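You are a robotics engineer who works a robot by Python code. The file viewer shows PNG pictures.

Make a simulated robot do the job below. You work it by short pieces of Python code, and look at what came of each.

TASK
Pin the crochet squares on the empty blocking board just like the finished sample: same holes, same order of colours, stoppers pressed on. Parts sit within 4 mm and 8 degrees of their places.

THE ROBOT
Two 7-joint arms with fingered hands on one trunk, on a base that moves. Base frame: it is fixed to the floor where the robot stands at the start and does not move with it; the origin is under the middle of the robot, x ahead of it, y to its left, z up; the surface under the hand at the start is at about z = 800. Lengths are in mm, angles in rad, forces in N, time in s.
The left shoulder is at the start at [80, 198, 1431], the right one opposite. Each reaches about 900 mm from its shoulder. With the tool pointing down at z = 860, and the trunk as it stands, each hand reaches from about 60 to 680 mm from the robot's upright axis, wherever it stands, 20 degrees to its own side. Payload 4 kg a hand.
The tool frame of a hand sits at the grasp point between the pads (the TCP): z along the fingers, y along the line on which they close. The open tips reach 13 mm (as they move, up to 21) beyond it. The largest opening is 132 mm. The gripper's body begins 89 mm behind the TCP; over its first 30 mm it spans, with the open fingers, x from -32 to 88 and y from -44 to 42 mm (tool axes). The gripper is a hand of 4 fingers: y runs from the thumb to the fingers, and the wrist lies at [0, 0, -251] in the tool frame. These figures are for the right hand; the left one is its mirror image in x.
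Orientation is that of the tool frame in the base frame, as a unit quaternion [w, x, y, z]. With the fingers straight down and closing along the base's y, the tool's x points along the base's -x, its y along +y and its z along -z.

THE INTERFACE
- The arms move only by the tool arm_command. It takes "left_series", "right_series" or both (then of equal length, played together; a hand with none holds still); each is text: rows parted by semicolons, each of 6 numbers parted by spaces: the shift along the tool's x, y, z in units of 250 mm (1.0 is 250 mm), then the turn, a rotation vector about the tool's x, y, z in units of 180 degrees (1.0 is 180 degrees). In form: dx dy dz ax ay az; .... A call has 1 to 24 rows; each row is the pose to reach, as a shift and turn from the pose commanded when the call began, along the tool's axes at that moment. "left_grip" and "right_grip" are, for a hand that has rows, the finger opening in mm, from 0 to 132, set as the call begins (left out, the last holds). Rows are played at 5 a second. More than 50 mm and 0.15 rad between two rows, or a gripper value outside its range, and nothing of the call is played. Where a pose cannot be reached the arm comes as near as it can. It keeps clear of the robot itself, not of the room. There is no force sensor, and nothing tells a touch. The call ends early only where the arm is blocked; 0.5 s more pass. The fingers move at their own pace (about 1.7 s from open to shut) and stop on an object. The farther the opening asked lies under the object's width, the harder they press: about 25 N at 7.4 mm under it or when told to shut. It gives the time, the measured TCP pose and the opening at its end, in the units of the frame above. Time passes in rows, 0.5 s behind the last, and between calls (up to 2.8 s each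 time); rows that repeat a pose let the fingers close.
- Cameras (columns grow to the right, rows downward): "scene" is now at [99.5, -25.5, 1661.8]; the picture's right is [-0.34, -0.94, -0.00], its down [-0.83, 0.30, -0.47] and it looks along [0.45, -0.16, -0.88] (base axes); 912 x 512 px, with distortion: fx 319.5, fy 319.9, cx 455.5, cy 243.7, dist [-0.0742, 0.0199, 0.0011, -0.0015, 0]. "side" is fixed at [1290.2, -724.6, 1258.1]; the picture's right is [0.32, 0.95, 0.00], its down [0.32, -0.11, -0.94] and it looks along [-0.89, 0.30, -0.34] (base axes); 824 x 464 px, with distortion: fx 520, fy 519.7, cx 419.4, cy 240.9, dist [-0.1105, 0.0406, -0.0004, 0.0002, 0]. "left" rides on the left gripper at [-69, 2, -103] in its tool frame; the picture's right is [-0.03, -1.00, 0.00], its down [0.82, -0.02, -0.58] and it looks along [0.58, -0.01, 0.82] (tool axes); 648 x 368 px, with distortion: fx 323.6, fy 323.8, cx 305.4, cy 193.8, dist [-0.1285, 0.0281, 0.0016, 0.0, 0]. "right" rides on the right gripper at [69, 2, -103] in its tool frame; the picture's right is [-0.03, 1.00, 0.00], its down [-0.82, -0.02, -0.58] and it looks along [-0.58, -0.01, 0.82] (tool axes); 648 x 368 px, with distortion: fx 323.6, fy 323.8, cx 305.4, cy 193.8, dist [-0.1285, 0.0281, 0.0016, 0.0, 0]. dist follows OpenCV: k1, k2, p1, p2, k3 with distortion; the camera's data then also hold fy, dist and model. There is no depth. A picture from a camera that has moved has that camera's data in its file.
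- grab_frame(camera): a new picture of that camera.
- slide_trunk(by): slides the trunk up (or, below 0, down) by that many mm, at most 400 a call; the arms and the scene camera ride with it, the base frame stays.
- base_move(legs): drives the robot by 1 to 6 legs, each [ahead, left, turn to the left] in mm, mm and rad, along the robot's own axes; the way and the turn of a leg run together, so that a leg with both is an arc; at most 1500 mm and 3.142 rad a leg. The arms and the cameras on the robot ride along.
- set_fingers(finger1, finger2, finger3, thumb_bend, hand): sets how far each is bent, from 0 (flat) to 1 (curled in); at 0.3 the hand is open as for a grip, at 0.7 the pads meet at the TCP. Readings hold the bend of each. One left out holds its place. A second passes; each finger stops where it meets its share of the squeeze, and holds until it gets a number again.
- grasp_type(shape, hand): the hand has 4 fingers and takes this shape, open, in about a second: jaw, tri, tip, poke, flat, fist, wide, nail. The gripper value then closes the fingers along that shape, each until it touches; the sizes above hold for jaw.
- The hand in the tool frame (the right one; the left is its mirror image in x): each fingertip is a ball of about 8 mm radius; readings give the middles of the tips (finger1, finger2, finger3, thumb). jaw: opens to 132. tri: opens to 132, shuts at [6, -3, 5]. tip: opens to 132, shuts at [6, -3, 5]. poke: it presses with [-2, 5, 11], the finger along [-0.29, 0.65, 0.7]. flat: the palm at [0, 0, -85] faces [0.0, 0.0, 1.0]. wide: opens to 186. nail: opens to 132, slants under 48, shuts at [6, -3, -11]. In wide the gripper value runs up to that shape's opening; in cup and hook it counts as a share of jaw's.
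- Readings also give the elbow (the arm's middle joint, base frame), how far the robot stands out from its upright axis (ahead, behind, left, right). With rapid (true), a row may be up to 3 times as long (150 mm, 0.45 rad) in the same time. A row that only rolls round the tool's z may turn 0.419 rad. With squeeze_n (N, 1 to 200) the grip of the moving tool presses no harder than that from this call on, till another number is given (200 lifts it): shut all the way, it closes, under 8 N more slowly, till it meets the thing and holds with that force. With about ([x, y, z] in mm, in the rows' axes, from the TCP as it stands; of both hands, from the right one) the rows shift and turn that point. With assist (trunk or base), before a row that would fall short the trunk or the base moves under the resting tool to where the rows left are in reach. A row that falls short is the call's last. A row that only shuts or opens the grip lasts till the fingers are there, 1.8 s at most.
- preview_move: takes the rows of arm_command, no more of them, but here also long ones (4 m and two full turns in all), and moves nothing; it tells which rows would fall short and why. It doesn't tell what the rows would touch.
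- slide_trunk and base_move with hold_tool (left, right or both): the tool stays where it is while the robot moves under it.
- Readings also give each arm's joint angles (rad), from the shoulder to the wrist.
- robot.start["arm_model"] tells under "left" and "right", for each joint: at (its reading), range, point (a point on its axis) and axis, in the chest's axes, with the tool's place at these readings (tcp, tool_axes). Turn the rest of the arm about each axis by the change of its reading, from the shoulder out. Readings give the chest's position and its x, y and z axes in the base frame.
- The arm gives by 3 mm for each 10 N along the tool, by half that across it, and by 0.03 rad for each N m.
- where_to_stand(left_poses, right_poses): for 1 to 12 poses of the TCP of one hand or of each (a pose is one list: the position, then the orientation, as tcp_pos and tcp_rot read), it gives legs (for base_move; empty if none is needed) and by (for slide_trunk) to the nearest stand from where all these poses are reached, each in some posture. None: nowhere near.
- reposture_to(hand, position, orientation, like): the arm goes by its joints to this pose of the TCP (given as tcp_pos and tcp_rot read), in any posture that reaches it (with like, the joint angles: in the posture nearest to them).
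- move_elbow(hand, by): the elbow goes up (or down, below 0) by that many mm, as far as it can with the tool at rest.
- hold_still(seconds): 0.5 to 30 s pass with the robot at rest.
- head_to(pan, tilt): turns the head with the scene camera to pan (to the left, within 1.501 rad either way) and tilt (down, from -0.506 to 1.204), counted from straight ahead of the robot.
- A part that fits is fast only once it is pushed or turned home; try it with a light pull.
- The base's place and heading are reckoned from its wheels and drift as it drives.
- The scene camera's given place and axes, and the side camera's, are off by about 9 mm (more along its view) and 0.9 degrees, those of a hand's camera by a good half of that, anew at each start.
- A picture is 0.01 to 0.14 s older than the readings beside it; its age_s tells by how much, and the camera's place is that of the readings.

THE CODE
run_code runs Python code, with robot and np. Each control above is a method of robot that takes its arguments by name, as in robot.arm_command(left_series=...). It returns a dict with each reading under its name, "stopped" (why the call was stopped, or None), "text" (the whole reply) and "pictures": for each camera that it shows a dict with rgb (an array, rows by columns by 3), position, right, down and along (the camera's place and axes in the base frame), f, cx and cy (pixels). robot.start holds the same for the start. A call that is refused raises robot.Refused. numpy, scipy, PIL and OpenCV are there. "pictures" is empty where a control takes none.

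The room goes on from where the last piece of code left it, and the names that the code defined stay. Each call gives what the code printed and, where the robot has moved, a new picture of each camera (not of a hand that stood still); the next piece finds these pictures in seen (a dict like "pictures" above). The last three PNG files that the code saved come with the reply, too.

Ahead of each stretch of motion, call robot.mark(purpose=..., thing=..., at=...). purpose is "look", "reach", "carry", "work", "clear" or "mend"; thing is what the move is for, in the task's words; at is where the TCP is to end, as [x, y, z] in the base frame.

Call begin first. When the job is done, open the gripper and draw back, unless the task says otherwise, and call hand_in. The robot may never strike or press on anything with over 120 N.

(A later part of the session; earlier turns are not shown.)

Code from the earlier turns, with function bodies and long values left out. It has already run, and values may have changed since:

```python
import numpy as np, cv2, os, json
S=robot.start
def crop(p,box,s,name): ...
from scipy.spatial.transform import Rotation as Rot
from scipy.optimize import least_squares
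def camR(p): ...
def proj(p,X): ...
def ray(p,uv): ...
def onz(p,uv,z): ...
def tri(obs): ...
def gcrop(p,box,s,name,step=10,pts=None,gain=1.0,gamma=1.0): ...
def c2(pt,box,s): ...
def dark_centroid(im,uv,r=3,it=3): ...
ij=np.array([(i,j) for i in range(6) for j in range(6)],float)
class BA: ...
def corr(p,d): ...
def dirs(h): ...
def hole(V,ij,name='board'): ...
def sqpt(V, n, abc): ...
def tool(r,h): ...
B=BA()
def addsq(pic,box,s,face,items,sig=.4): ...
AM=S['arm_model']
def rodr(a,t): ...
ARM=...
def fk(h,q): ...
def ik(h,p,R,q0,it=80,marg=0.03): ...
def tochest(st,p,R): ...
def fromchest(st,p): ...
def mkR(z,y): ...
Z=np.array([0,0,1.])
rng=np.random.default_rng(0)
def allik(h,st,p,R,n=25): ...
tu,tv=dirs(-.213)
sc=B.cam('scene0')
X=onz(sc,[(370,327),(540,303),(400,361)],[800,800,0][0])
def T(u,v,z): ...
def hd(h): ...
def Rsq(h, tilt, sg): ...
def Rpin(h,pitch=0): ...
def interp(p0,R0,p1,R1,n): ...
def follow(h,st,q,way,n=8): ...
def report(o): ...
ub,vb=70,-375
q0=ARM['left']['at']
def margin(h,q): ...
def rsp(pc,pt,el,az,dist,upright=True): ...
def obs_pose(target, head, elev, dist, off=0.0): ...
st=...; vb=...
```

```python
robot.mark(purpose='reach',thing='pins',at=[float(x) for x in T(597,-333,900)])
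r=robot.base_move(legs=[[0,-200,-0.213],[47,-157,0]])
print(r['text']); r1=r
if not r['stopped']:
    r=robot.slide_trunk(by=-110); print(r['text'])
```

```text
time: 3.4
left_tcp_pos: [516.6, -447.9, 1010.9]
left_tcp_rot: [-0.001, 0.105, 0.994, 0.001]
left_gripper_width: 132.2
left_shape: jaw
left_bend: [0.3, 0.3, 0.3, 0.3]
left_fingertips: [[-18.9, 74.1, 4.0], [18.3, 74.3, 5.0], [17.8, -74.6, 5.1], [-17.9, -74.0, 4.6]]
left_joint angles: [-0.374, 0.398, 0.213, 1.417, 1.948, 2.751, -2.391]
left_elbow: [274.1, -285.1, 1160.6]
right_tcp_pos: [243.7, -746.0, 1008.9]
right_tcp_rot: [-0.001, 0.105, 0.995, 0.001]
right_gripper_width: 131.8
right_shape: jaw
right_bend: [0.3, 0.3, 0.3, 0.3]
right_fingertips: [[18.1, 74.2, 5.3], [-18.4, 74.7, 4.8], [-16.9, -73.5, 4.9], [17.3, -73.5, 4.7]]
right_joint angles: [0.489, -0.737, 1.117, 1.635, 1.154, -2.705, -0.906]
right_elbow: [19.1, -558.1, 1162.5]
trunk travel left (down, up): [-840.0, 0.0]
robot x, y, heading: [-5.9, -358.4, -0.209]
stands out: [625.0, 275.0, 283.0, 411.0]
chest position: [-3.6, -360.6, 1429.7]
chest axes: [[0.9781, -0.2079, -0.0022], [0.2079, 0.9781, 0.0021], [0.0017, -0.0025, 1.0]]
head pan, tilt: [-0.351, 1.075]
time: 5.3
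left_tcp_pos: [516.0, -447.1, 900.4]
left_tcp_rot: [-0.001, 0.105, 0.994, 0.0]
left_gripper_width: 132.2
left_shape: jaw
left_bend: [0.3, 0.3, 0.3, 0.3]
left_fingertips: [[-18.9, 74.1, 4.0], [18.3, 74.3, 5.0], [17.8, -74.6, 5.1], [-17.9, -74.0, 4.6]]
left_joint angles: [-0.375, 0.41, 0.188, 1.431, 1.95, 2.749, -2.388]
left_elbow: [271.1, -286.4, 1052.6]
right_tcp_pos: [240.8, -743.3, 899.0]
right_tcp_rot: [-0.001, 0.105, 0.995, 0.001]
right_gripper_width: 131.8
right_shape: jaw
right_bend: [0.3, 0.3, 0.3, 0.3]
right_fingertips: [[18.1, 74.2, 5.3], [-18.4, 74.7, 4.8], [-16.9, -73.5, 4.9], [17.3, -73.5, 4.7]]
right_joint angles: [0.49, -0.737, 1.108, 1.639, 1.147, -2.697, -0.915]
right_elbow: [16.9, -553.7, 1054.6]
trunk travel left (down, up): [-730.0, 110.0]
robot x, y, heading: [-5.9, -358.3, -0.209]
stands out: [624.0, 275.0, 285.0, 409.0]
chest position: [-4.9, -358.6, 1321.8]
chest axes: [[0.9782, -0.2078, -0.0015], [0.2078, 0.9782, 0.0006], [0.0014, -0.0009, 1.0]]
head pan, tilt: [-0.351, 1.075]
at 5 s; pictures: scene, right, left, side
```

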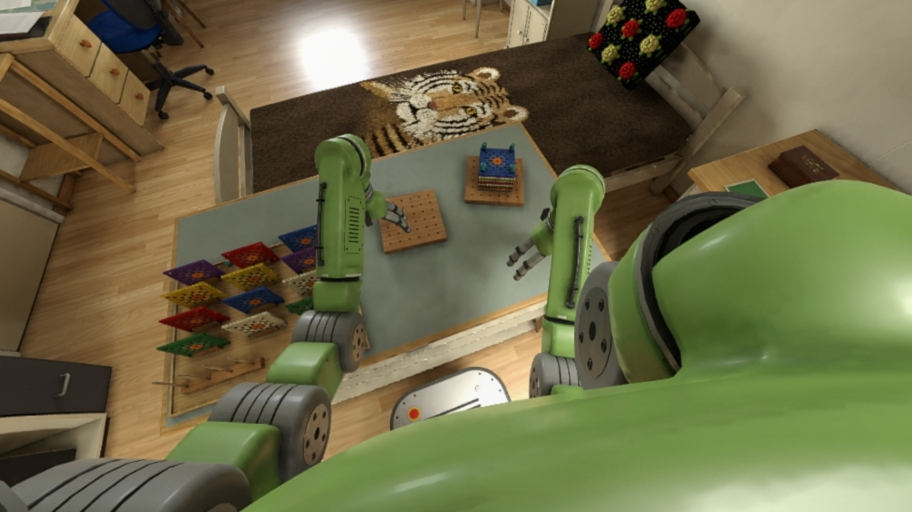

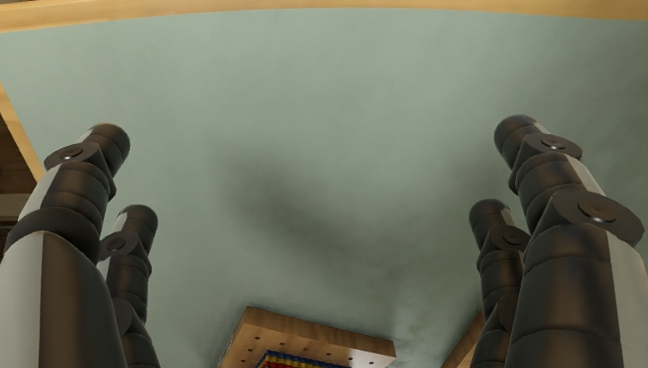

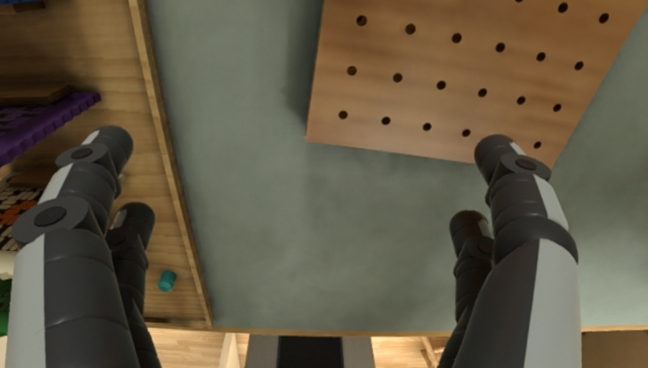

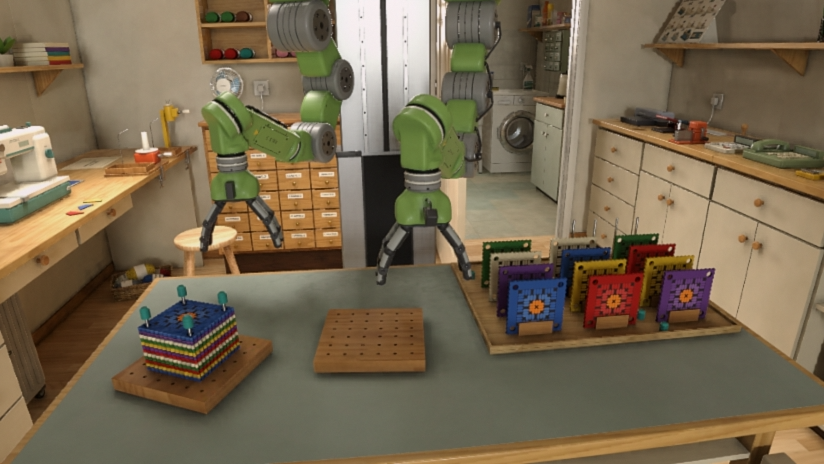

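```python
P1=dict(seen); r2=r
def blob(im,uv,r,mincon=0.3):
    g=im.astype(float)@np.array([.5,.4,.1]); u,v=uv; Hh,Ww=g.shape
    for _ in range(4):
        x0=int(round(u)); y0=int(round(v))
        if x0-r<0 or y0-r<0 or x0+r>=Ww or y0+r>=Hh: return None
        w=g[y0-r:y0+r+1,x0-r:x0+r+1]; ring=np.r_[w[0],w[-1],w[1:-1,0],w[1:-1,-1]]
        bg=np.median(ring); lo=w.min()
        if (bg-lo)/bg<mincon: return None
        d=np.clip((bg-w)/(bg-lo)-0.25,0,0.55); yy,xx=np.mgrid[y0-r:y0+r+1,x0-r:x0+r+1]
        u=(d*xx).sum()/d.sum(); v=(d*yy).sum()/d.sum()
    c=im[y0-r:y0+r+1,x0-r:x0+r+1].astype(float); rc=np.vstack([c[0],c[-1],c[1:-1,0],c[1:-1,-1]])
    if np.percentile(ring,8)<bg-0.3*(bg-lo) or np.percentile(rc[:,0]/(rc[:,2]+1),10)<1.35: return None
    return np.array([u,v])
def findholes(cam,V,name='board',shift=(0,0),skip=(),mincon=.3):
    X=hole(V,ij,name); uv=proj(cam,X)+shift; out=[];oi=[]
    for k in range(36):
        if tuple(ij[k].astype(int)) in skip: continue
        dep=(X[k]-cam['position'])@cam['along']
        if dep<50: continue
        rr=int(np.ceil(2.6*cam['f']/dep+2))
        b=blob(cam['rgb'],uv[k],rr,mincon)
        if b is not None and np.linalg.norm(b-uv[k])<rr+1: out.append(b); oi.append(ij[k])
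    return np.array(oi),np.array(out)
B.par('drift',[0,0,0],[10,10,.01])
for n in list(B.pics): B.pics[n]=B.pics[n][:3]+('drift',)
B.pic('L1',P1['left'],'m_left',(.4,.002)); B.pic('R1',P1['right'],'m_right',(.4,.002)); B.pic('scene1',P1['scene'],'m_scene',(.7,.002))
gcrop(P1['left'],(0,0,648,368),2,'a.png',20,pts=proj(B.cam('L1'),hole(B.val,ij)))
gcrop(P1['scene'],(365,130,535,260),7,'b.png',10,pts=np.vstack([proj(B.cam('scene1'),hole(B.val,ij)),proj(B.cam('scene1'),hole(B.val,ij,'sample'))]))
gcrop(P1['right'],(200,290,420,368),5,'c.png',10,pts=proj(B.cam('R1'),hole(B.val,ij,'sample')))
```

```text
at 5 s; pictures: a.png, b.png, c.png
```

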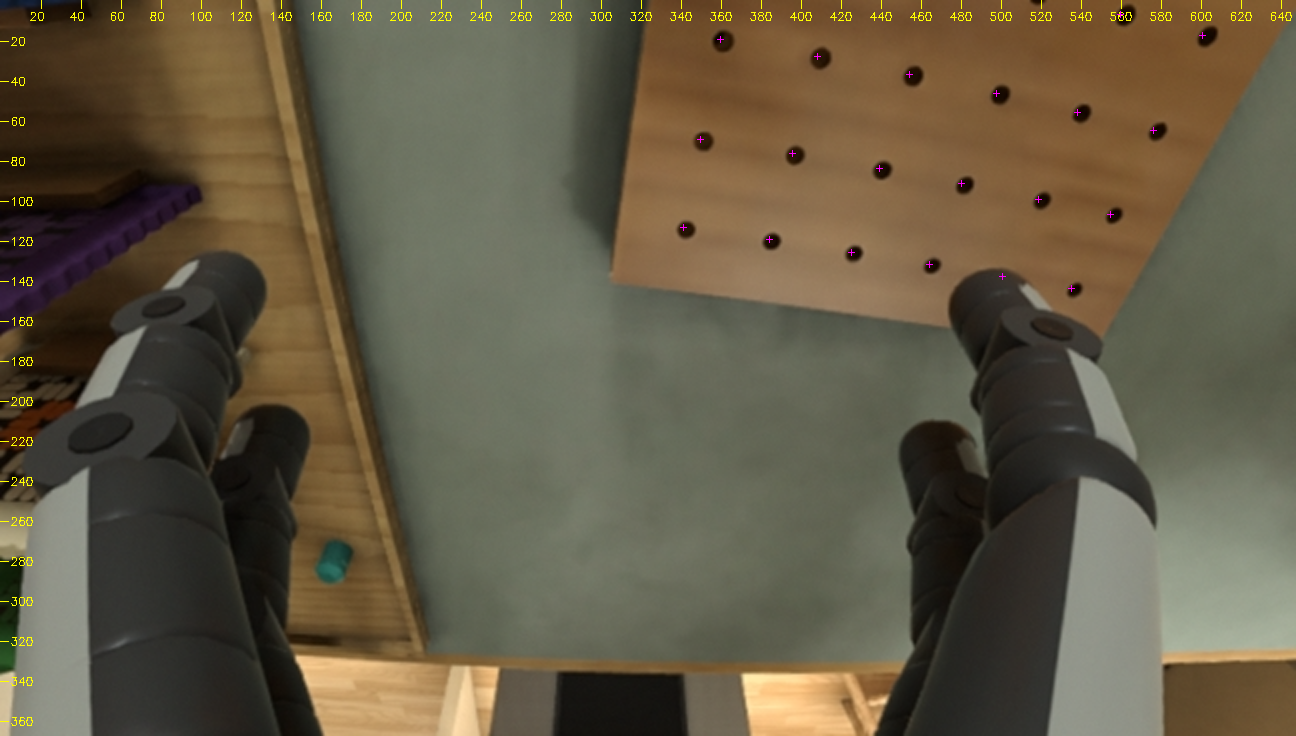

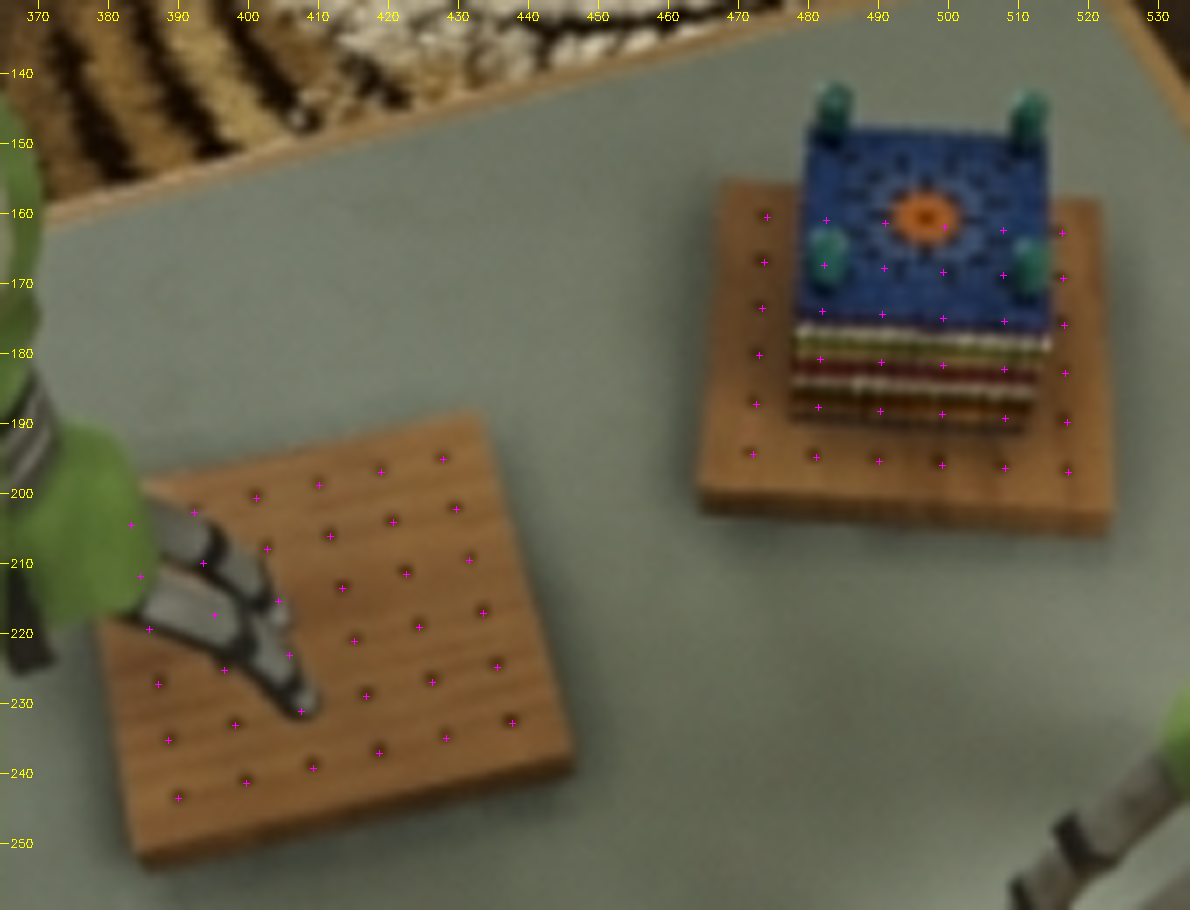

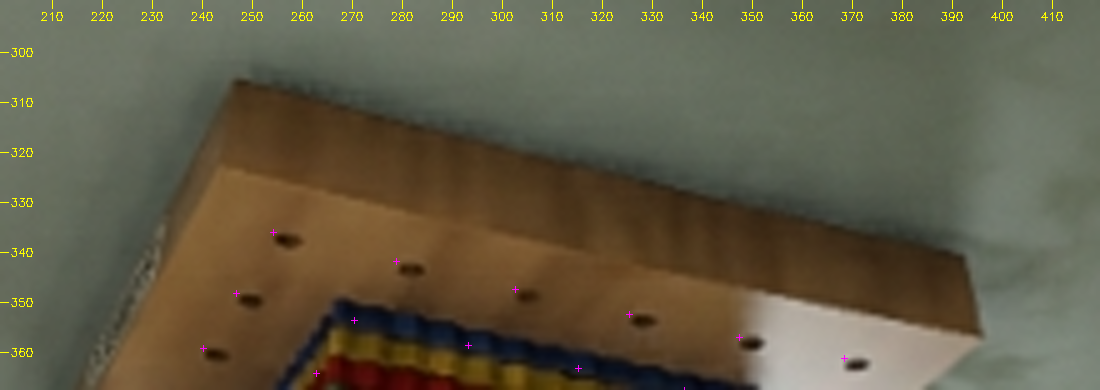

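```python
from scipy.ndimage import map_coordinates
def addholes(n,name='board',sig=.2,shift=(0,0),skip=(),mincon=.3):
    oi,uv=findholes(B.cam(n),B.val,name,shift,skip,mincon)
    if len(oi): B.add(n,lambda V,oi=oi,name=name:hole(V,oi,name),uv,sig,name)
    print(n,name,len(oi))
addholes('L1'); addholes('R1','sample',shift=(2.5,1.5)); addholes('scene1',sig=.25,mincon=.12); addholes('scene1','sample',sig=.3,mincon=.12,skip=[(i,j) for i in range(1,6) for j in range(0,5)])
def edge_on(im,p0,p1,n=41):
    t=np.linspace(0,1,n)[:,None]; q=p0+(p1-p0)*t
    v=np.stack([map_coordinates(im[...,c].astype(float),[q[:,1],q[:,0]],order=1,mode='nearest') for c in range(3)],1)
    g=np.linalg.norm(v[4:]-v[:-4],axis=1); k=g.argmax(); w=np.clip(g-0.6*g[k],0,None); w[np.abs(np.arange(len(g))-k)>8]=0
    tt=(w*t[2:-2,0]).sum()/max(w.sum(),1e-9); return p0+(p1-p0)*tt,g[k]
B.par('tipr',8,.5)
TIPS={h:np.array([[18,74,5],[-18,74,5],[-18,-74,5],[18,-74,5.]])*([-1,1,1] if h=='left' else 1) for h in ('left','right')}
def addtips(n,h,rd):
    cam=B.cam(n); p,R=tool(rd,h); raw=B.pics[n][0]; allp=[]
    tips=0.5*(np.array(rd[h+'_fingertips'])+TIPS[h])
    for k in range(4):
        X=p+R@tips[k]; c=proj(cam,X)[0]; ax=proj(cam,X+R[:,2]*5)[0]-c; a0=np.arctan2(ax[1],ax[0]); pts=[]
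        for a in a0+np.linspace(-1.2,1.2,13):
            d=np.array([np.cos(a),np.sin(a)]); best=None
            rs=np.arange(12,40,.5); vv=ray(cam,c+rs[:,None]*d); dd=np.linalg.norm(np.cross(vv,X-cam['position']),axis=1); r0=np.interp(8,dd,rs)
            e,g=edge_on(cam['rgb'],c+d*(r0-6),c+d*(r0+6))
            if g>22: pts.append(e)
        if len(pts)<4: continue
        pts=np.array(pts); allp+=list(pts); nm=f'tip_{h}{k}'
        if nm not in B.val: B.par(nm,tips[k],.4)
        def ex(V,C,pts=pts,nm=nm):
            q=corr(raw,V['m_'+h]); X=p+R@V[nm]
            return (np.linalg.norm(np.cross(ray(q,pts),X-q['position']),axis=1)-V['tipr'][0])/.3
        B.extra.append(ex)
    return np.array(allp)
a=addtips('L1','left',r2); b=addtips('R1','right',r2)
gcrop(P1['left'],(60,100,560,260),2.6,'a.png',20,pts=a,gamma=.7); gcrop(P1['right'],(60,100,560,260),2.6,'b.png',20,pts=b,gamma=.7)
B.solve(); B.show('m_','drift','board','sample','bz','pitch','sqz','pin','tip','n_'); B.bad()
```

```text
L1 board 18
R1 sample 4
scene1 board 24
scene1 sample 1
rms 0.96 n 491 prior 36.2 of 164
m_side [-0.404 -2.87  -5.974  0.006 -0.006 -0.008] +- [2.181 1.18  1.983 0.001 0.002 0.001]
m_scene [  8.808  -2.975 -15.118   0.004   0.007  -0.009] +- [2.345 3.006 1.994 0.003 0.003 0.002]
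m_left [ 2.4   -3.624  0.411 -0.     0.012  0.003] +- [0.448 0.42  0.493 0.002 0.002 0.002]
m_right [-0.974 -2.573  8.073 -0.004  0.008  0.004] +- [0.491 0.385 0.48  0.002 0.002 0.002]
n_scene0 [ 0.097 -0.058  0.045 -0.     0.    -0.   ] +- [0.491 0.491 0.494 0.002 0.002 0.002]
n_L0 [ 0.186  0.213 -0.033  0.001 -0.    -0.001] +- [0.381 0.375 0.372 0.002 0.002 0.002]
n_R0 [ 0.269  0.15  -0.01   0.001 -0.001  0.001] +- [0.382 0.373 0.371 0.002 0.002 0.002]
board [ 555.39  -550.763   -0.314] +- [0.535 0.507 0.002]
sample [ 544.054 -833.142   -0.637] +- [0.857 0.696 0.003]
bz [820.254] +- [0.637]
pitch [26.03] +- [0.047]
sqz [855.335] +- [0.635]
pinz [824.411 915.341] +- [1.279 0.791]
pin0 [402.883 -60.945] +- [1.523 1.111]
pinl0 [0.142 0.176] +- [0.816 0.599]
pin1 [413.614 -12.006] +- [1.589 1.113]
pinl1 [-0.085 -0.003] +- [0.782 0.531]
pin2 [424.261  37.299] +- [1.673 1.154]
pinl2 [-2.485  2.21 ] +- [0.759 0.515]
pin3 [434.969  85.791] +- [1.765 1.231]
pinl3 [-0.266  0.142] +- [0.73  0.545]
drift [-0.942 -0.867  0.004] +- [1.358 1.321 0.002]
n_L1 [-0.166 -0.194  0.174 -0.     0.001  0.001] +- [0.379 0.376 0.361 0.002 0.002 0.002]
n_R1 [-0.205 -0.027  0.022 -0.     0.002 -0.001] +- [0.382 0.381 0.381 0.002 0.002 0.002]
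n_scene1 [-0.07   0.073 -0.162  0.     0.     0.   ] +- [0.675 0.675 0.682 0.002 0.002 0.002]
tipr [8.178] +- [0.167]
tip_left0 [-18.454  73.86    4.617] +- [0.348 0.321 0.364]
tip_left1 [18.293 74.088  4.939] +- [0.336 0.318 0.346]
tip_left2 [ 17.986 -74.227   4.907] +- [0.322 0.312 0.342]
tip_left3 [-18.027 -73.802   4.953] +- [0.298 0.32  0.36 ]
tip_right0 [18.054 74.093  5.156] +- [0.311 0.369 0.366]
tip_right1 [-18.388  74.321   4.775] +- [0.314 0.356 0.344]
tip_right2 [-17.951 -73.58    4.68 ] +- [0.303 0.316 0.34 ]
tip_right3 [ 18.218 -73.807   5.109] +- [0.292 0.325 0.361]
side board [[-0.1, -0.5]]
side sample [[1.5, 0.8]]
L0 21 [[2.1, 0.5]]
at 5 s; pictures: a.png, b.png
```

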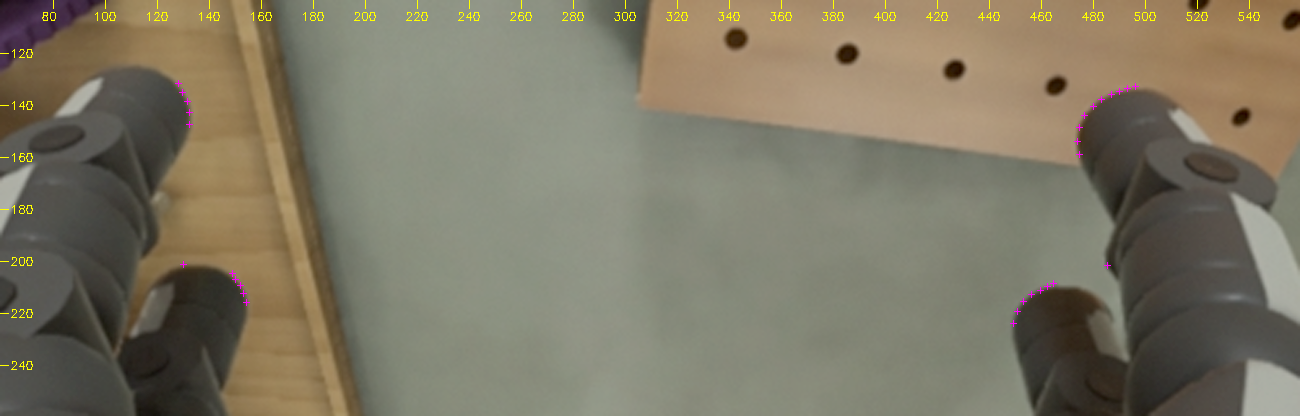

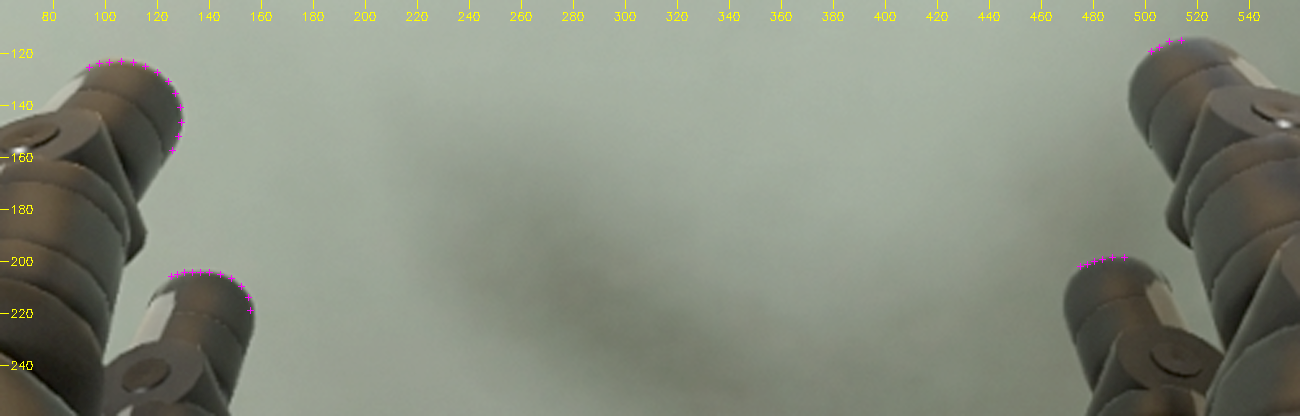

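```python
B.extra=[]
import inspect
src_thr=11
def addtips(n,h,rd,thr=11):
    cam=B.cam(n); p,R=tool(rd,h); raw=B.pics[n][0]; allp=[]
    tips=0.5*(np.array(rd[h+'_fingertips'])+TIPS[h])
    for k in range(4):
        X=p+R@tips[k]; c=proj(cam,X)[0]; ax=proj(cam,X+R[:,2]*5)[0]-c; a0=np.arctan2(ax[1],ax[0]); pts=[]
        for a in a0+np.linspace(-1.2,1.2,13):
            d=np.array([np.cos(a),np.sin(a)])
            rs=np.arange(12,40,.5); vv=ray(cam,c+rs[:,None]*d); dd=np.linalg.norm(np.cross(vv,X-cam['position']),axis=1); r0=np.interp(8,dd,rs)
            e,g=edge_on(cam['rgb'],c+d*(r0-4),c+d*(r0+4))
            if g>thr and np.linalg.norm(e-c-d*r0)<1.8: pts.append(e)
        if len(pts)<4: continue
        pts=np.array(pts); allp+=list(pts); nm=f'tip_{h}{k}'
        def ex(V,C,pts=pts,nm=nm):
            q=corr(raw,V['m_'+h]); X=p+R@V[nm]
            return (np.linalg.norm(np.cross(ray(q,pts),X-q['position']),axis=1)-V['tipr'][0])/.3
        B.extra.append(ex)
    return np.array(allp)
print(len(addtips('L1','left',r2,8)),len(addtips('R1','right',r2,8)))
B.prior['bz']=(np.array([820.]),np.array([.5])); B.prior['pitch']=(np.array([26.]),np.array([.03]))
B.solve(); B.show('m_','drift','board','bz','pitch','sqz','pin','tipr')
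from scipy.interpolate import BSpline
CMD={h:tool(r2,h) for h in ('left','right')}
LAST=r2
def dense(p0,R0,way,n=400):
    # clamped B-spline through the ends, shaped by the points between
    P=[p0]+[np.array(w[0],float) for w in way]; Q=[Rot.from_matrix(R).as_quat() for R in [R0]+[w[1] for w in way]]
    for i in range(1,len(Q)):
        if Q[i]@Q[i-1]<0: Q[i]=-Q[i]
    m=len(P); k=min(2,m-1); t=np.r_[[0]*k,np.linspace(0,1,m-k+1),[1]*k]; s=np.linspace(0,1,n)
    Y=BSpline(t,np.c_[np.array(P),np.array(Q)],k)(s)
    return Y[:,:3],Rot.from_quat(Y[:,3:])
def sample(p0,R0,way,vmax=42,wmax=.135,n=None,ease=(2,3)):
    P,Q=dense(p0,R0,way)
    d=np.maximum(np.linalg.norm(np.diff(P,axis=0),axis=1)/vmax,(Q[1:]*Q[:-1].inv()).magnitude()/wmax); s=np.r_[0,np.cumsum(d+1e-9)]
    def prof(n): 
        k=np.arange(n); return np.minimum(1,np.minimum((k+1)/max(ease[0],1),(n-k)/max(ease[1],1)))
    if n is None:
        n=1
        while prof(n).sum()<s[-1]: n+=1
    w=prof(n); ss=np.cumsum(w)/w.sum()*s[-1]; x=np.interp(ss,s,np.arange(len(s))); out=[]
    for xi in x:
        i=min(int(xi),len(s)-2); f=xi-i
        out.append((P[i]*(1-f)+P[i+1]*f,(Rot.from_rotvec((Q[i+1]*Q[i].inv()).as_rotvec()*f)*Q[i]).as_matrix()))
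    return out
def series(base,poses):
    p0,R0=base
    return '; '.join(' '.join(f'{x:.6f}' for x in np.r_[R0.T@(p-p0)/250,Rot.from_matrix(R0.T@R).as_rotvec()/np.pi]) for p,R in poses)
def uvz(p): return np.array([p@tu,p@tv,p[2]])
def errs(r,h):
    p,R=tool(r,h); return p-CMD[h][0],Rot.from_matrix(R@CMD[h][1].T).as_rotvec()
def play(left=None,right=None,quiet=False,**kw):
    global LAST
    rows={h:v for h,v in (('left',left),('right',right)) if v}
    n=len(next(iter(rows.values()))); nc=-(-n//24); cuts=np.linspace(0,n,nc+1).round().astype(int)
    for a,b in zip(cuts,cuts[1:]):
        r=robot.arm_command(**{h+'_series':series(CMD[h],v[a:b]) for h,v in rows.items()},**kw); LAST=r
        kw={k:v for k,v in kw.items() if not k.endswith('_grip')}
        for h,v in rows.items(): CMD[h]=v[b-1]
        short=any(np.linalg.norm(errs(r,h)[0])>6 or np.linalg.norm(errs(r,h)[1])>.05 for h in rows)
        if r['stopped'] or short:
            print('STOPPED/SHORT',r['text']); raise RuntimeError('stopped')
    if not quiet:
        for h in rows:
            e=errs(r,h); print(f"t={r['time']} {h} uvz",uvz(tool(r,h)[0]).round(1),'err',uvz(e[0]).round(1),(uvz(e[1])*1000).round(0),'w',r[h+'_gripper_width'],'q',r[h+'_joint angles'],'chest',r['chest position'][2])
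    return r
def stance(r): return np.array([r['robot x, y, heading'][0],r['robot x, y, heading'][1],r['robot x, y, heading'][2],r['chest position'][2]])
def check(h,poses,q=None,st=None,verbose=True):
    st=stance(LAST) if st is None else st; q=np.array(LAST[h+'_joint angles'] if q is None else q); out=[]
    for p,R in poses:
        q2,e=ik(h,*tochest(st,p,R),q,60); P=fromchest(st,fk(h,q2)[2]); out.append((e*300,np.abs(q2-q).max(),q2))
        if verbose: print(uvz(p).round(0),f'e{e*300:4.1f} dq{np.abs(q2-q).max():.2f}',q2,'el',uvz(P[3]).round(0),'wr',uvz(P[5]).round(0))
        q=q2
    return out
def mark(purpose,thing,p): robot.mark(purpose=purpose,thing=thing,at=[round(float(x),1) for x in p])
V=B.val; bh=V['board'][2]; bu,bv=dirs(bh); BC=np.r_[V['board'][:2],820]
hp=-.213+1.0
pin0=np.r_[V['pin0'],880]
RL=Rpin(hp); pre=pin0-hd(hp)*50
wayL=[(T(560,-320,960),Rsq(-.1,.35,1)@Rot.from_euler('z',0).as_matrix()),]
wayL=[(T(540,-300,950),Rpin(0.0,1.15)),(T(400,-170,940),Rpin(.5,.35)),(pre-hd(hp)*50+Z*5,Rpin(hp,0.03)),(pre,RL)]
pl=sample(*CMD['left'],wayL); print(len(pl)); _=check('left',pl)
OBS=obs_pose(BC+Z*55,bh+np.radians(80),np.radians(38),300)
oh=bh+np.radians(80)
def Rtop(h,pit): return mkR(hd(h)*np.cos(pit)-Z*np.sin(pit),-dirs(h)[1])
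Rmid=Rot.from_matrix(OBS[1]@CMD['right'][1].T).as_rotvec(); print(np.linalg.norm(Rmid))
wayR=[(T(440,-640,990),Rot.from_rotvec(Rmid*.35).as_matrix()@CMD['right'][1]),(T(560,-590,1010),Rot.from_rotvec(Rmid*.75).as_matrix()@CMD['right'][1]),OBS]
pr=sample(*CMD['right'],wayR); print(len(pr)); _=check('right',pr)
```

```text
42 45
rms 0.62 n 515 prior 40.0 of 164
m_side [-1.081 -2.801 -5.988  0.006 -0.006 -0.008] +- [2.173 1.088 1.321 0.001 0.002 0.001]
m_scene [  8.675  -3.399 -14.834   0.004   0.007  -0.01 ] +- [2.33  2.995 1.807 0.003 0.003 0.002]
m_left [ 2.587 -4.019  0.079 -0.     0.012  0.002] +- [0.443 0.392 0.391 0.002 0.002 0.002]
m_right [-1.396 -2.436  8.231 -0.004  0.007  0.003] +- [0.447 0.365 0.403 0.002 0.002 0.002]
board [ 555.741 -551.033   -0.315] +- [0.503 0.505 0.002]
bz [820.227] +- [0.366]
pitch [26.02] +- [0.025]
sqz [855.348] +- [0.43]
pinz [824.423 915.334] +- [1.185 0.687]
pin0 [403.683 -61.141] +- [1.455 0.964]
pinl0 [0.125 0.176] +- [0.817 0.598]
pin1 [414.473 -12.202] +- [1.509 0.936]
pinl1 [-0.098  0.004] +- [0.782 0.53 ]
pin2 [425.177  37.101] +- [1.582 0.949]
pinl2 [-2.495  2.226] +- [0.759 0.514]
pin3 [435.941  85.587] +- [1.663 1.   ]
pinl3 [-0.275  0.161] +- [0.73  0.544]
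drift [-0.477 -0.75   0.004] +- [1.289 1.271 0.002]
tipr [8.042] +- [0.104]
16
[ 590. -324.  907.] e 0.0 dq0.09 [-0.39  0.34  0.21  1.52  1.92  2.75 -2.36] el [ 313. -219. 1041.] wr [ 576. -326. 1158.]
[ 573. -314.  919.] e 0.0 dq0.18 [-0.42  0.22  0.25  1.7   1.86  2.72 -2.28] el [ 280. -211. 1024.] wr [ 529. -322. 1167.]
[ 555. -303.  929.] e 0.1 dq0.17 [-0.47  0.11  0.25  1.87  1.82  2.65 -2.17] el [ 248. -203. 1010.] wr [ 483. -321. 1169.]
[ 536. -290.  937.] e 0.0 dq0.15 [-0.53  0.01  0.22  2.03  1.79  2.55 -2.02] el [ 215. -191.  999.] wr [ 438. -320. 1166.]
[ 517. -276.  942.] e 0.1 dq0.17 [-0.6  -0.08  0.18  2.15  1.75  2.43 -1.86] el [ 183. -176.  991.] wr [ 397. -321. 1158.]
[ 498. -260.  945.] e 0.1 dq0.18 [-0.69 -0.16  0.14  2.25  1.68  2.32 -1.68] el [ 153. -156.  987.] wr [ 358. -323. 1144.]
[ 478. -243.  945.] e 0.1 dq0.19 [-0.78 -0.24  0.09  2.3   1.59  2.24 -1.49] el [ 127. -131.  988.] wr [ 323. -324. 1125.]
[ 458. -224.  944.] e 0.0 dq0.18 [-0.88 -0.32  0.05  2.33  1.46  2.21 -1.32] el [ 110. -105.  991.] wr [ 292. -326. 1102.]
[ 439. -204.  941.] e 0.0 dq0.16 [-0.98 -0.37  0.    2.32  1.3   2.24 -1.17] el [100. -79. 996.] wr [ 265. -325. 1076.]
[ 420. -182.  937.] e 0.0 dq0.18 [-1.07 -0.42 -0.04  2.29  1.12  2.32 -1.07] el [  97.  -57. 1002.] wr [ 243. -323. 1047.]
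[ 401. -158.  930.] e 0.0 dq0.18 [-1.14 -0.45 -0.07  2.23  0.94  2.45 -1.01] el [  96.  -40. 1007.] wr [ 227. -318. 1014.]
[ 383. -129.  919.] e 0.0 dq0.17 [-1.16 -0.46 -0.12  2.15  0.77  2.59 -0.98] el [  95.  -28. 1011.] wr [ 217. -308.  978.]
[370. -94. 903.] e 0.0 dq0.10 [-1.12 -0.46 -0.16  2.06  0.68  2.65 -0.9 ] el [  86.  -23. 1014.] wr [ 216. -290.  936.]
[367. -55. 888.] e 0.0 dq0.25 [-0.97 -0.46 -0.21  1.97  0.77  2.46 -0.65] el [  63.  -29. 1017.] wr [ 226. -262.  901.]
[374. -29. 882.] e 0.0 dq0.26 [-0.78 -0.46 -0.23  1.93  0.88  2.2  -0.43] el [  40.  -46. 1018.] wr [ 237. -240.  885.]
[380. -16. 880.] e 0.0 dq0.15 [-0.67 -0.45 -0.24  1.91  0.92  2.04 -0.33] el [  29.  -58. 1018.] wr [ 245. -228.  880.]
2.2384126057680813
19
[ 397. -673.  907.] e 0.0 dq0.13 [ 0.49 -0.76  1.23  1.51  1.23 -2.76 -0.81] el [ 145. -545. 1067.] wr [ 404. -683. 1157.]
[ 405. -667.  921.] e 0.0 dq0.28 [ 0.5  -0.8   1.49  1.23  1.35 -2.83 -0.65] el [ 163. -555. 1098.] wr [ 426. -698. 1169.]
[ 414. -661.  935.] e 9.8 dq0.22 [ 0.51 -0.78  1.63  1.01  1.41 -2.83 -0.55] el [ 179. -563. 1119.] wr [ 443. -711. 1171.]
[ 423. -655.  947.] e30.1 dq0.13 [ 0.52 -0.69  1.63  0.87  1.48 -2.83 -0.45] el [ 195. -573. 1123.] wr [ 459. -724. 1163.]
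[ 433. -649.  959.] e45.4 dq0.20 [ 0.53 -0.54  1.63  0.67  1.56 -2.83 -0.35] el [ 218. -587. 1132.] wr [ 484. -741. 1154.]
[ 444. -642.  970.] e52.7 dq0.39 [ 0.54 -0.27  1.63  0.28  1.63 -2.83 -0.27] el [ 260. -613. 1161.] wr [ 524. -769. 1146.]
[ 455. -636.  980.] e50.2 dq0.21 [ 0.55 -0.12  1.63  0.06  1.7  -2.83 -0.18] el [ 278. -625. 1181.] wr [ 539. -783. 1145.]
[ 468. -630.  988.] e49.0 dq0.12 [ 0.55 -0.13  1.63  0.06  1.8  -2.83 -0.06] el [ 277. -626. 1180.] wr [ 537. -785. 1144.]
[ 482. -623.  995.] e47.8 dq0.13 [ 0.56 -0.13  1.63  0.06  1.9  -2.83  0.07] el [ 276. -626. 1180.] wr [ 535. -787. 1142.]
[ 498. -616. 1000.] e45.1 dq0.13 [ 0.57 -0.14  1.63  0.06  2.   -2.83  0.2 ] el [ 275. -627. 1179.] wr [ 533. -789. 1139.]
[ 515. -609. 1002.] e41.9 dq0.13 [ 0.58 -0.14  1.63  0.06  2.1  -2.83  0.33] el [ 274. -627. 1178.] wr [ 530. -792. 1136.]
[ 531. -601. 1003.] e33.5 dq0.18 [ 0.58 -0.    1.45  0.06  2.2  -2.83  0.44] el [ 294. -640. 1169.] wr [ 548. -804. 1115.]
[ 547. -594. 1003.] e21.7 dq0.12 [ 0.58  0.07  1.33  0.06  2.3  -2.83  0.54] el [ 305. -649. 1164.] wr [ 556. -813. 1098.]
[ 562. -586. 1001.] e 6.6 dq0.11 [ 0.59  0.14  1.22  0.06  2.38 -2.83  0.63] el [ 314. -656. 1158.] wr [ 561. -820. 1081.]
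[ 577. -578.  999.] e 0.0 dq0.10 [ 0.59  0.17  1.14  0.1   2.38 -2.73  0.64] el [ 317. -658. 1148.] wr [ 563. -821. 1061.]
[ 592. -569.  995.] e 0.0 dq0.15 [ 0.58  0.16  1.06  0.16  2.34 -2.58  0.62] el [ 315. -655. 1133.] wr [ 560. -815. 1039.]
[ 606. -561.  991.] e 0.0 dq0.14 [ 0.57  0.14  1.01  0.19  2.31 -2.44  0.59] el [ 312. -650. 1121.] wr [ 557. -806. 1018.]
[ 616. -555.  988.] e 0.0 dq0.10 [ 0.56  0.12  0.99  0.21  2.3  -2.35  0.57] el [ 310. -647. 1114.] wr [ 553. -798. 1005.]
[ 620. -552.  986.] e 0.0 dq0.05 [ 0.55  0.11  0.98  0.21  2.29 -2.3   0.56] el [ 308. -644. 1111.] wr [ 552. -794.  998.]
at 5 s; pictures: none, as the robot has not moved
```

```python
def Rdown(xh): return mkR(-Z,np.cross(-Z,hd(xh)))
def Rtilt(h,th,xh): return Rot.from_rotvec(-dirs(h)[1]*th).as_matrix()@Rdown(xh)
print(np.abs(Rtilt(oh,np.pi/2-.047,oh)-OBS[1]).max())
wayR=[(T(470,-680,945),Rtilt(-.1,.45,2.45)),(T(600,-600,1000),Rtilt(.55,1.2,1.5)),OBS]
pr=sample(*CMD['right'],wayR); print(len(pr)); _=check('right',pr)
n=max(len(pr),len(pl)); pl=sample(*CMD['left'],wayL,n=n); pr=sample(*CMD['right'],wayR,n=n)
print(robot.preview_move(left_series=series(CMD['left'],pl),right_series=series(CMD['right'],pr))['text'])
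```

```text
0.00012375263186806262
23
[ 400. -676.  904.] e 0.0 dq0.04 [ 0.51 -0.72  1.1   1.65  1.15 -2.66 -0.9 ] el [ 137. -540. 1053.] wr [ 390. -680. 1155.]
[ 417. -676.  913.] e 0.0 dq0.07 [ 0.54 -0.71  1.1   1.66  1.17 -2.59 -0.86] el [ 140. -541. 1053.] wr [ 386. -689. 1162.]
[ 433. -675.  922.] e 0.0 dq0.07 [ 0.57 -0.7   1.11  1.66  1.19 -2.52 -0.81] el [ 143. -543. 1054.] wr [ 384. -696. 1168.]
[ 449. -673.  931.] e 0.0 dq0.06 [ 0.6  -0.69  1.12  1.65  1.23 -2.46 -0.75] el [ 147. -545. 1055.] wr [ 383. -704. 1172.]
[ 466. -669.  940.] e 0.0 dq0.07 [ 0.62 -0.68  1.14  1.62  1.26 -2.41 -0.68] el [ 152. -549. 1057.] wr [ 384. -712. 1174.]
[ 482. -665.  948.] e 0.0 dq0.08 [ 0.63 -0.66  1.16  1.58  1.31 -2.36 -0.61] el [ 157. -552. 1059.] wr [ 387. -720. 1174.]
[ 497. -659.  955.] e 0.0 dq0.08 [ 0.65 -0.65  1.17  1.53  1.36 -2.31 -0.53] el [ 162. -557. 1061.] wr [ 391. -729. 1173.]
[ 511. -653.  962.] e 0.0 dq0.07 [ 0.66 -0.63  1.19  1.47  1.42 -2.27 -0.45] el [ 168. -561. 1063.] wr [ 396. -738. 1169.]
[ 524. -647.  968.] e 0.0 dq0.07 [ 0.67 -0.6   1.2   1.42  1.47 -2.23 -0.38] el [ 173. -566. 1065.] wr [ 401. -746. 1163.]
[ 536. -639.  973.] e 0.0 dq0.06 [ 0.68 -0.58  1.21  1.36  1.53 -2.19 -0.32] el [ 178. -570. 1067.] wr [ 407. -755. 1155.]
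[ 548. -632.  978.] e 0.0 dq0.06 [ 0.69 -0.56  1.21  1.29  1.59 -2.16 -0.26] el [ 183. -574. 1068.] wr [ 414. -762. 1146.]
[ 559. -624.  982.] e 0.0 dq0.07 [ 0.69 -0.53  1.21  1.22  1.65 -2.13 -0.19] el [ 189. -579. 1069.] wr [ 422. -768. 1136.]
[ 569. -616.  985.] e 0.0 dq0.08 [ 0.68 -0.49  1.21  1.15  1.71 -2.11 -0.11] el [ 196. -584. 1071.] wr [ 432. -773. 1126.]
[ 578. -608.  987.] e 0.0 dq0.08 [ 0.67 -0.45  1.2   1.07  1.77 -2.1  -0.03] el [ 205. -590. 1074.] wr [ 444. -778. 1115.]
[ 586. -601.  989.] e 0.0 dq0.09 [ 0.66 -0.4   1.2   0.98  1.83 -2.1   0.05] el [ 214. -596. 1076.] wr [ 457. -783. 1104.]
[ 594. -593.  990.] e 0.0 dq0.09 [ 0.65 -0.35  1.19  0.89  1.89 -2.1   0.13] el [ 224. -603. 1079.] wr [ 470. -787. 1092.]
[ 600. -586.  991.] e 0.0 dq0.09 [ 0.63 -0.29  1.17  0.8   1.95 -2.12  0.21] el [ 235. -609. 1082.] wr [ 484. -790. 1079.]
[ 605. -579.  991.] e 0.0 dq0.10 [ 0.62 -0.22  1.14  0.7   2.02 -2.15  0.3 ] el [ 247. -616. 1086.] wr [ 498. -793. 1065.]
[ 610. -572.  990.] e 0.0 dq0.10 [ 0.6  -0.15  1.11  0.6   2.09 -2.18  0.37] el [ 260. -623. 1089.] wr [ 512. -795. 1050.]
[ 614. -565.  989.] e 0.0 dq0.10 [ 0.59 -0.07  1.06  0.5   2.16 -2.21  0.45] el [ 274. -630. 1093.] wr [ 525. -796. 1034.]
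[ 617. -559.  988.] e 0.0 dq0.10 [ 0.57  0.01  1.    0.4   2.23 -2.26  0.52] el [ 289. -636. 1097.] wr [ 539. -796. 1016.]
[ 619. -554.  987.] e 0.0 dq0.07 [ 0.56  0.08  0.96  0.34  2.28 -2.29  0.57] el [ 300. -640. 1100.] wr [ 548. -794. 1004.]
[ 620. -552.  986.] e 0.0 dq0.03 [ 0.55  0.11  0.93  0.3   2.3  -2.3   0.6 ] el [ 305. -643. 1102.] wr [ 552. -794.  998.]
every row is in reach
left fingertips at the last pose, as now bent (base frame): [[318.0, -40.0, 898.0], [318.0, -40.0, 862.0], [423.0, -144.0, 862.0], [423.0, -144.0, 898.0]]
right fingertips at the last pose, as now bent (base frame): [[559.0, -700.0, 1005.0], [558.0, -702.0, 969.0], [427.0, -632.0, 969.0], [428.0, -631.0, 1005.0]]
at 5 s; pictures: scene, side
```

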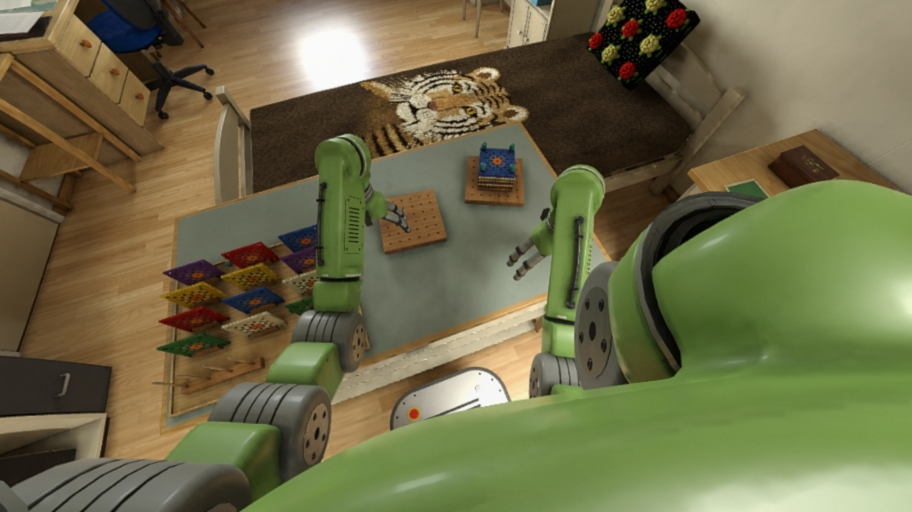

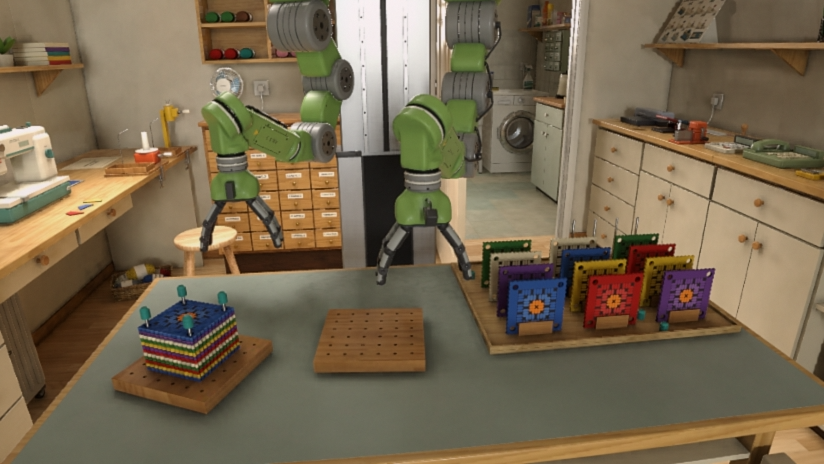

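```python
mark('reach','first pin',pin0)
r=play(left=pl,right=pr,left_grip=30); print(r['text'])
```

```text
t=10.9 left uvz [378.7 -18.1 880. ] err [-1.8 -1.6  0. ] [ 1.  1. -2.] w 28.8 q [-0.679, -0.496, -0.173, 1.901, 0.915, 2.053, -0.349] chest 1317.7
t=10.9 right uvz [ 623.  -551.3  987. ] err [2.6 0.9 1.1] [-2. -1.  3.] w 131.8 q [0.552, 0.099, 0.958, 0.3, 2.307, -2.307, 0.609] chest 1317.7
time: 10.9
left_tcp_pos: [366.3, -97.7, 880.0]
left_tcp_rot: [0.653, -0.27, 0.653, 0.271]
left_gripper_width: 28.8
left_shape: jaw
left_bend: [0.61, 0.61, 0.61, 0.61]
left_fingertips: [[-17.7, 22.7, 5.1], [17.9, 22.8, 5.7], [18.1, -23.0, 5.3], [-18.5, -23.3, 4.7]]
left_joint angles: [-0.679, -0.496, -0.173, 1.901, 0.915, 2.053, -0.349]
left_elbow: [19.0, -61.4, 1013.8]
right_tcp_pos: [492.4, -670.5, 987.0]
right_tcp_rot: [-0.355, 0.62, 0.374, 0.591]
right_gripper_width: 131.8
right_shape: jaw
right_bend: [0.3, 0.3, 0.3, 0.3]
right_fingertips: [[18.1, 74.2, 5.3], [-18.4, 74.7, 4.8], [-16.9, -73.5, 4.9], [17.3, -73.5, 4.7]]
right_joint angles: [0.552, 0.099, 0.958, 0.3, 2.307, -2.307, 0.609]
right_elbow: [162.4, -690.6, 1098.8]
left joints allow a turn about the tool's z of: [2.618, -3.316]
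right joints allow a turn about the tool's z of: [2.443, -3.84]
trunk travel left (down, up): [-730.0, 110.0]
robot x, y, heading: [-5.9, -358.3, -0.209]
stands out: [635.0, 275.0, 369.0, 502.0]
chest position: [-3.6, -357.6, 1317.7]
chest axes: [[0.9782, -0.2078, -0.0012], [0.2078, 0.9782, 0.0004], [0.0011, -0.0006, 1.0]]
head pan, tilt: [-0.351, 1.075]
at 11 s; pictures: scene, right, left, side
```

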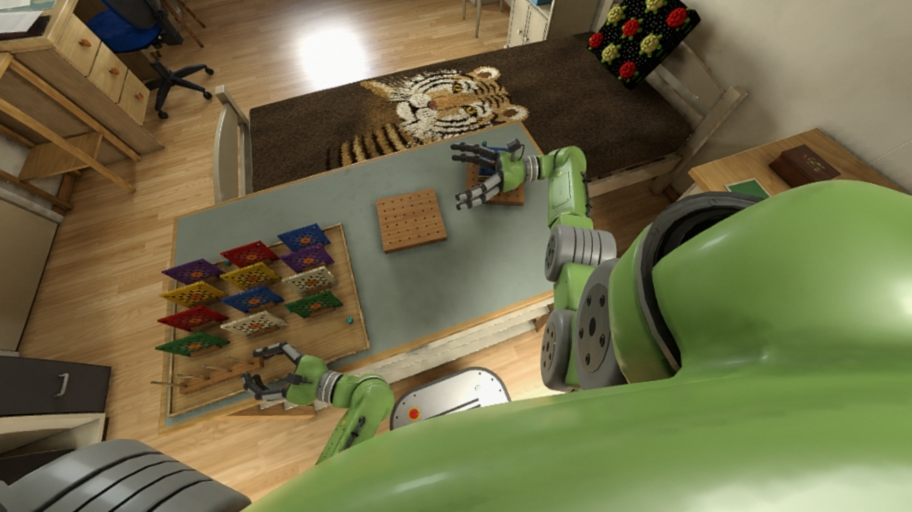

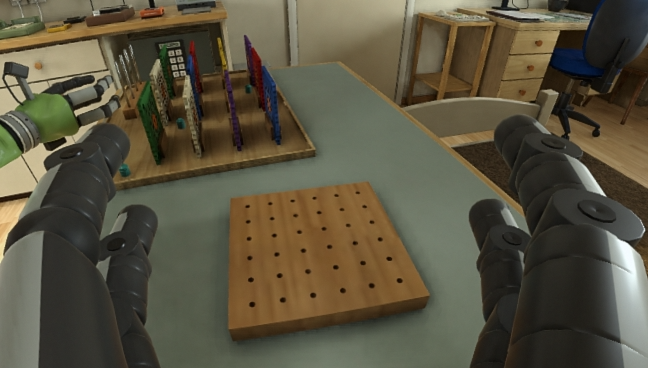

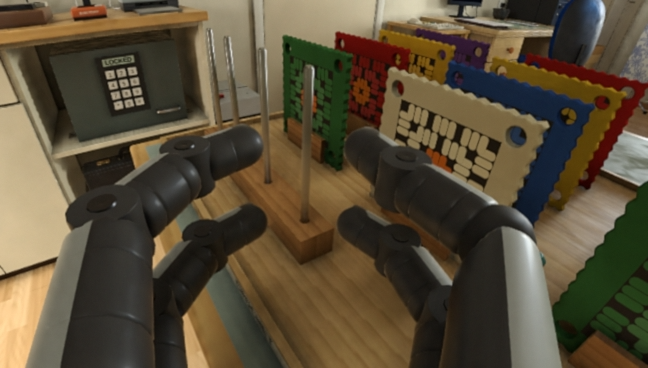

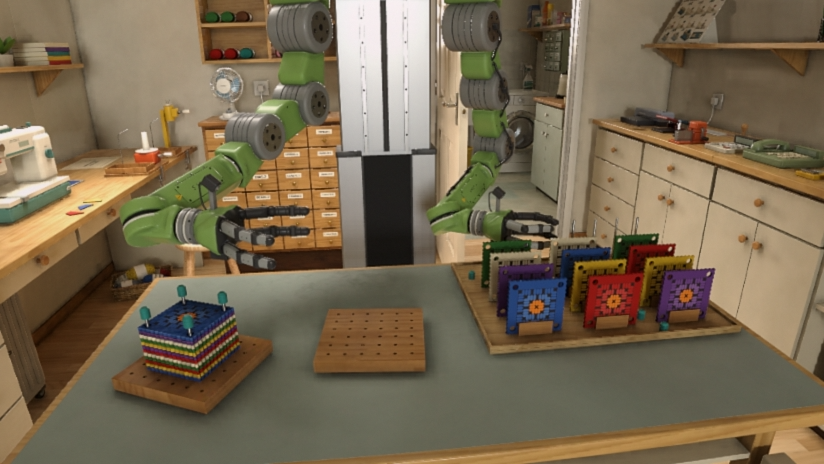

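```python
P2=dict(seen); r3=r
HIST={h:[] for h in CMD}
def logpose(r,h): HIST[h].append([*CMD[h],*tool(r,h)])
def resync(h):
    Hs=HIST[h]; c=np.mean([e[0] for e in Hs],0)
    def f(x):
        G=Rot.from_rotvec(x[3:]).as_matrix()
        return np.concatenate([np.r_[(G@(e[0]-c)+c+x[:3]-e[2])/.8,Rot.from_matrix(G@e[1]@e[3].T).as_rotvec()/.003] for e in Hs])
    x=least_squares(f,np.zeros(6),x_scale=[1,1,1,.003,.003,.003]).x; G=Rot.from_rotvec(x[3:]).as_matrix()
    for e in Hs: e[0]=G@(e[0]-c)+c+x[:3]; e[1]=G@e[1]
    CMD[h]=(G@(CMD[h][0]-c)+c+x[:3],G@CMD[h][1]); return x
for h in CMD:
    HIST[h].append([*tool(r2,h),*tool(r2,h)]); logpose(r3,h); print(resync(h)*[1,1,1,1000,1000,1000])
B.pic('L2',P2['left'],'m_left',(.4,.002)); B.pic('R2',P2['right'],'m_right',(.4,.002)); B.pic('scene2',P2['scene'],'m_scene',(.7,.002))
V=B.val
def pinpts(V,k): return np.array([np.r_[V[f'pin{k}'],V['pinz'][0]],np.r_[V[f'pin{k}']+V[f'pinl{k}'],V['pinz'][1]]])
def allsq(V,face,names=None): return np.vstack([sqpt(V,f'sq{c}{r}',[(a,b,face) for a,b in ((-1,1),(1,1),(0,0))]) for c in range(3) for r in range(4)])
pp=np.vstack([pinpts(V,k) for k in range(4)])
gcrop(P2['left'],(180,15,400,275),5,'a.png',10,pts=proj(B.cam('L2'),pp),gamma=.7)
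gcrop(P2['left'],(270,20,648,240),3.6,'b.png',10,pts=proj(B.cam('L2'),allsq(V,-1)),gamma=.7)
gcrop(P2['right'],(90,25,440,345),4,'c.png',10,pts=proj(B.cam('R2'),np.vstack([pp,hole(V,ij)])),gamma=.7)
```

```text
[-1.04 -0.57 -0.    0.37  0.29  1.58]
[ 1.37  0.15  0.54 -1.02 -0.43  0.6 ]
at 11 s; pictures: a.png, b.png, c.png
```

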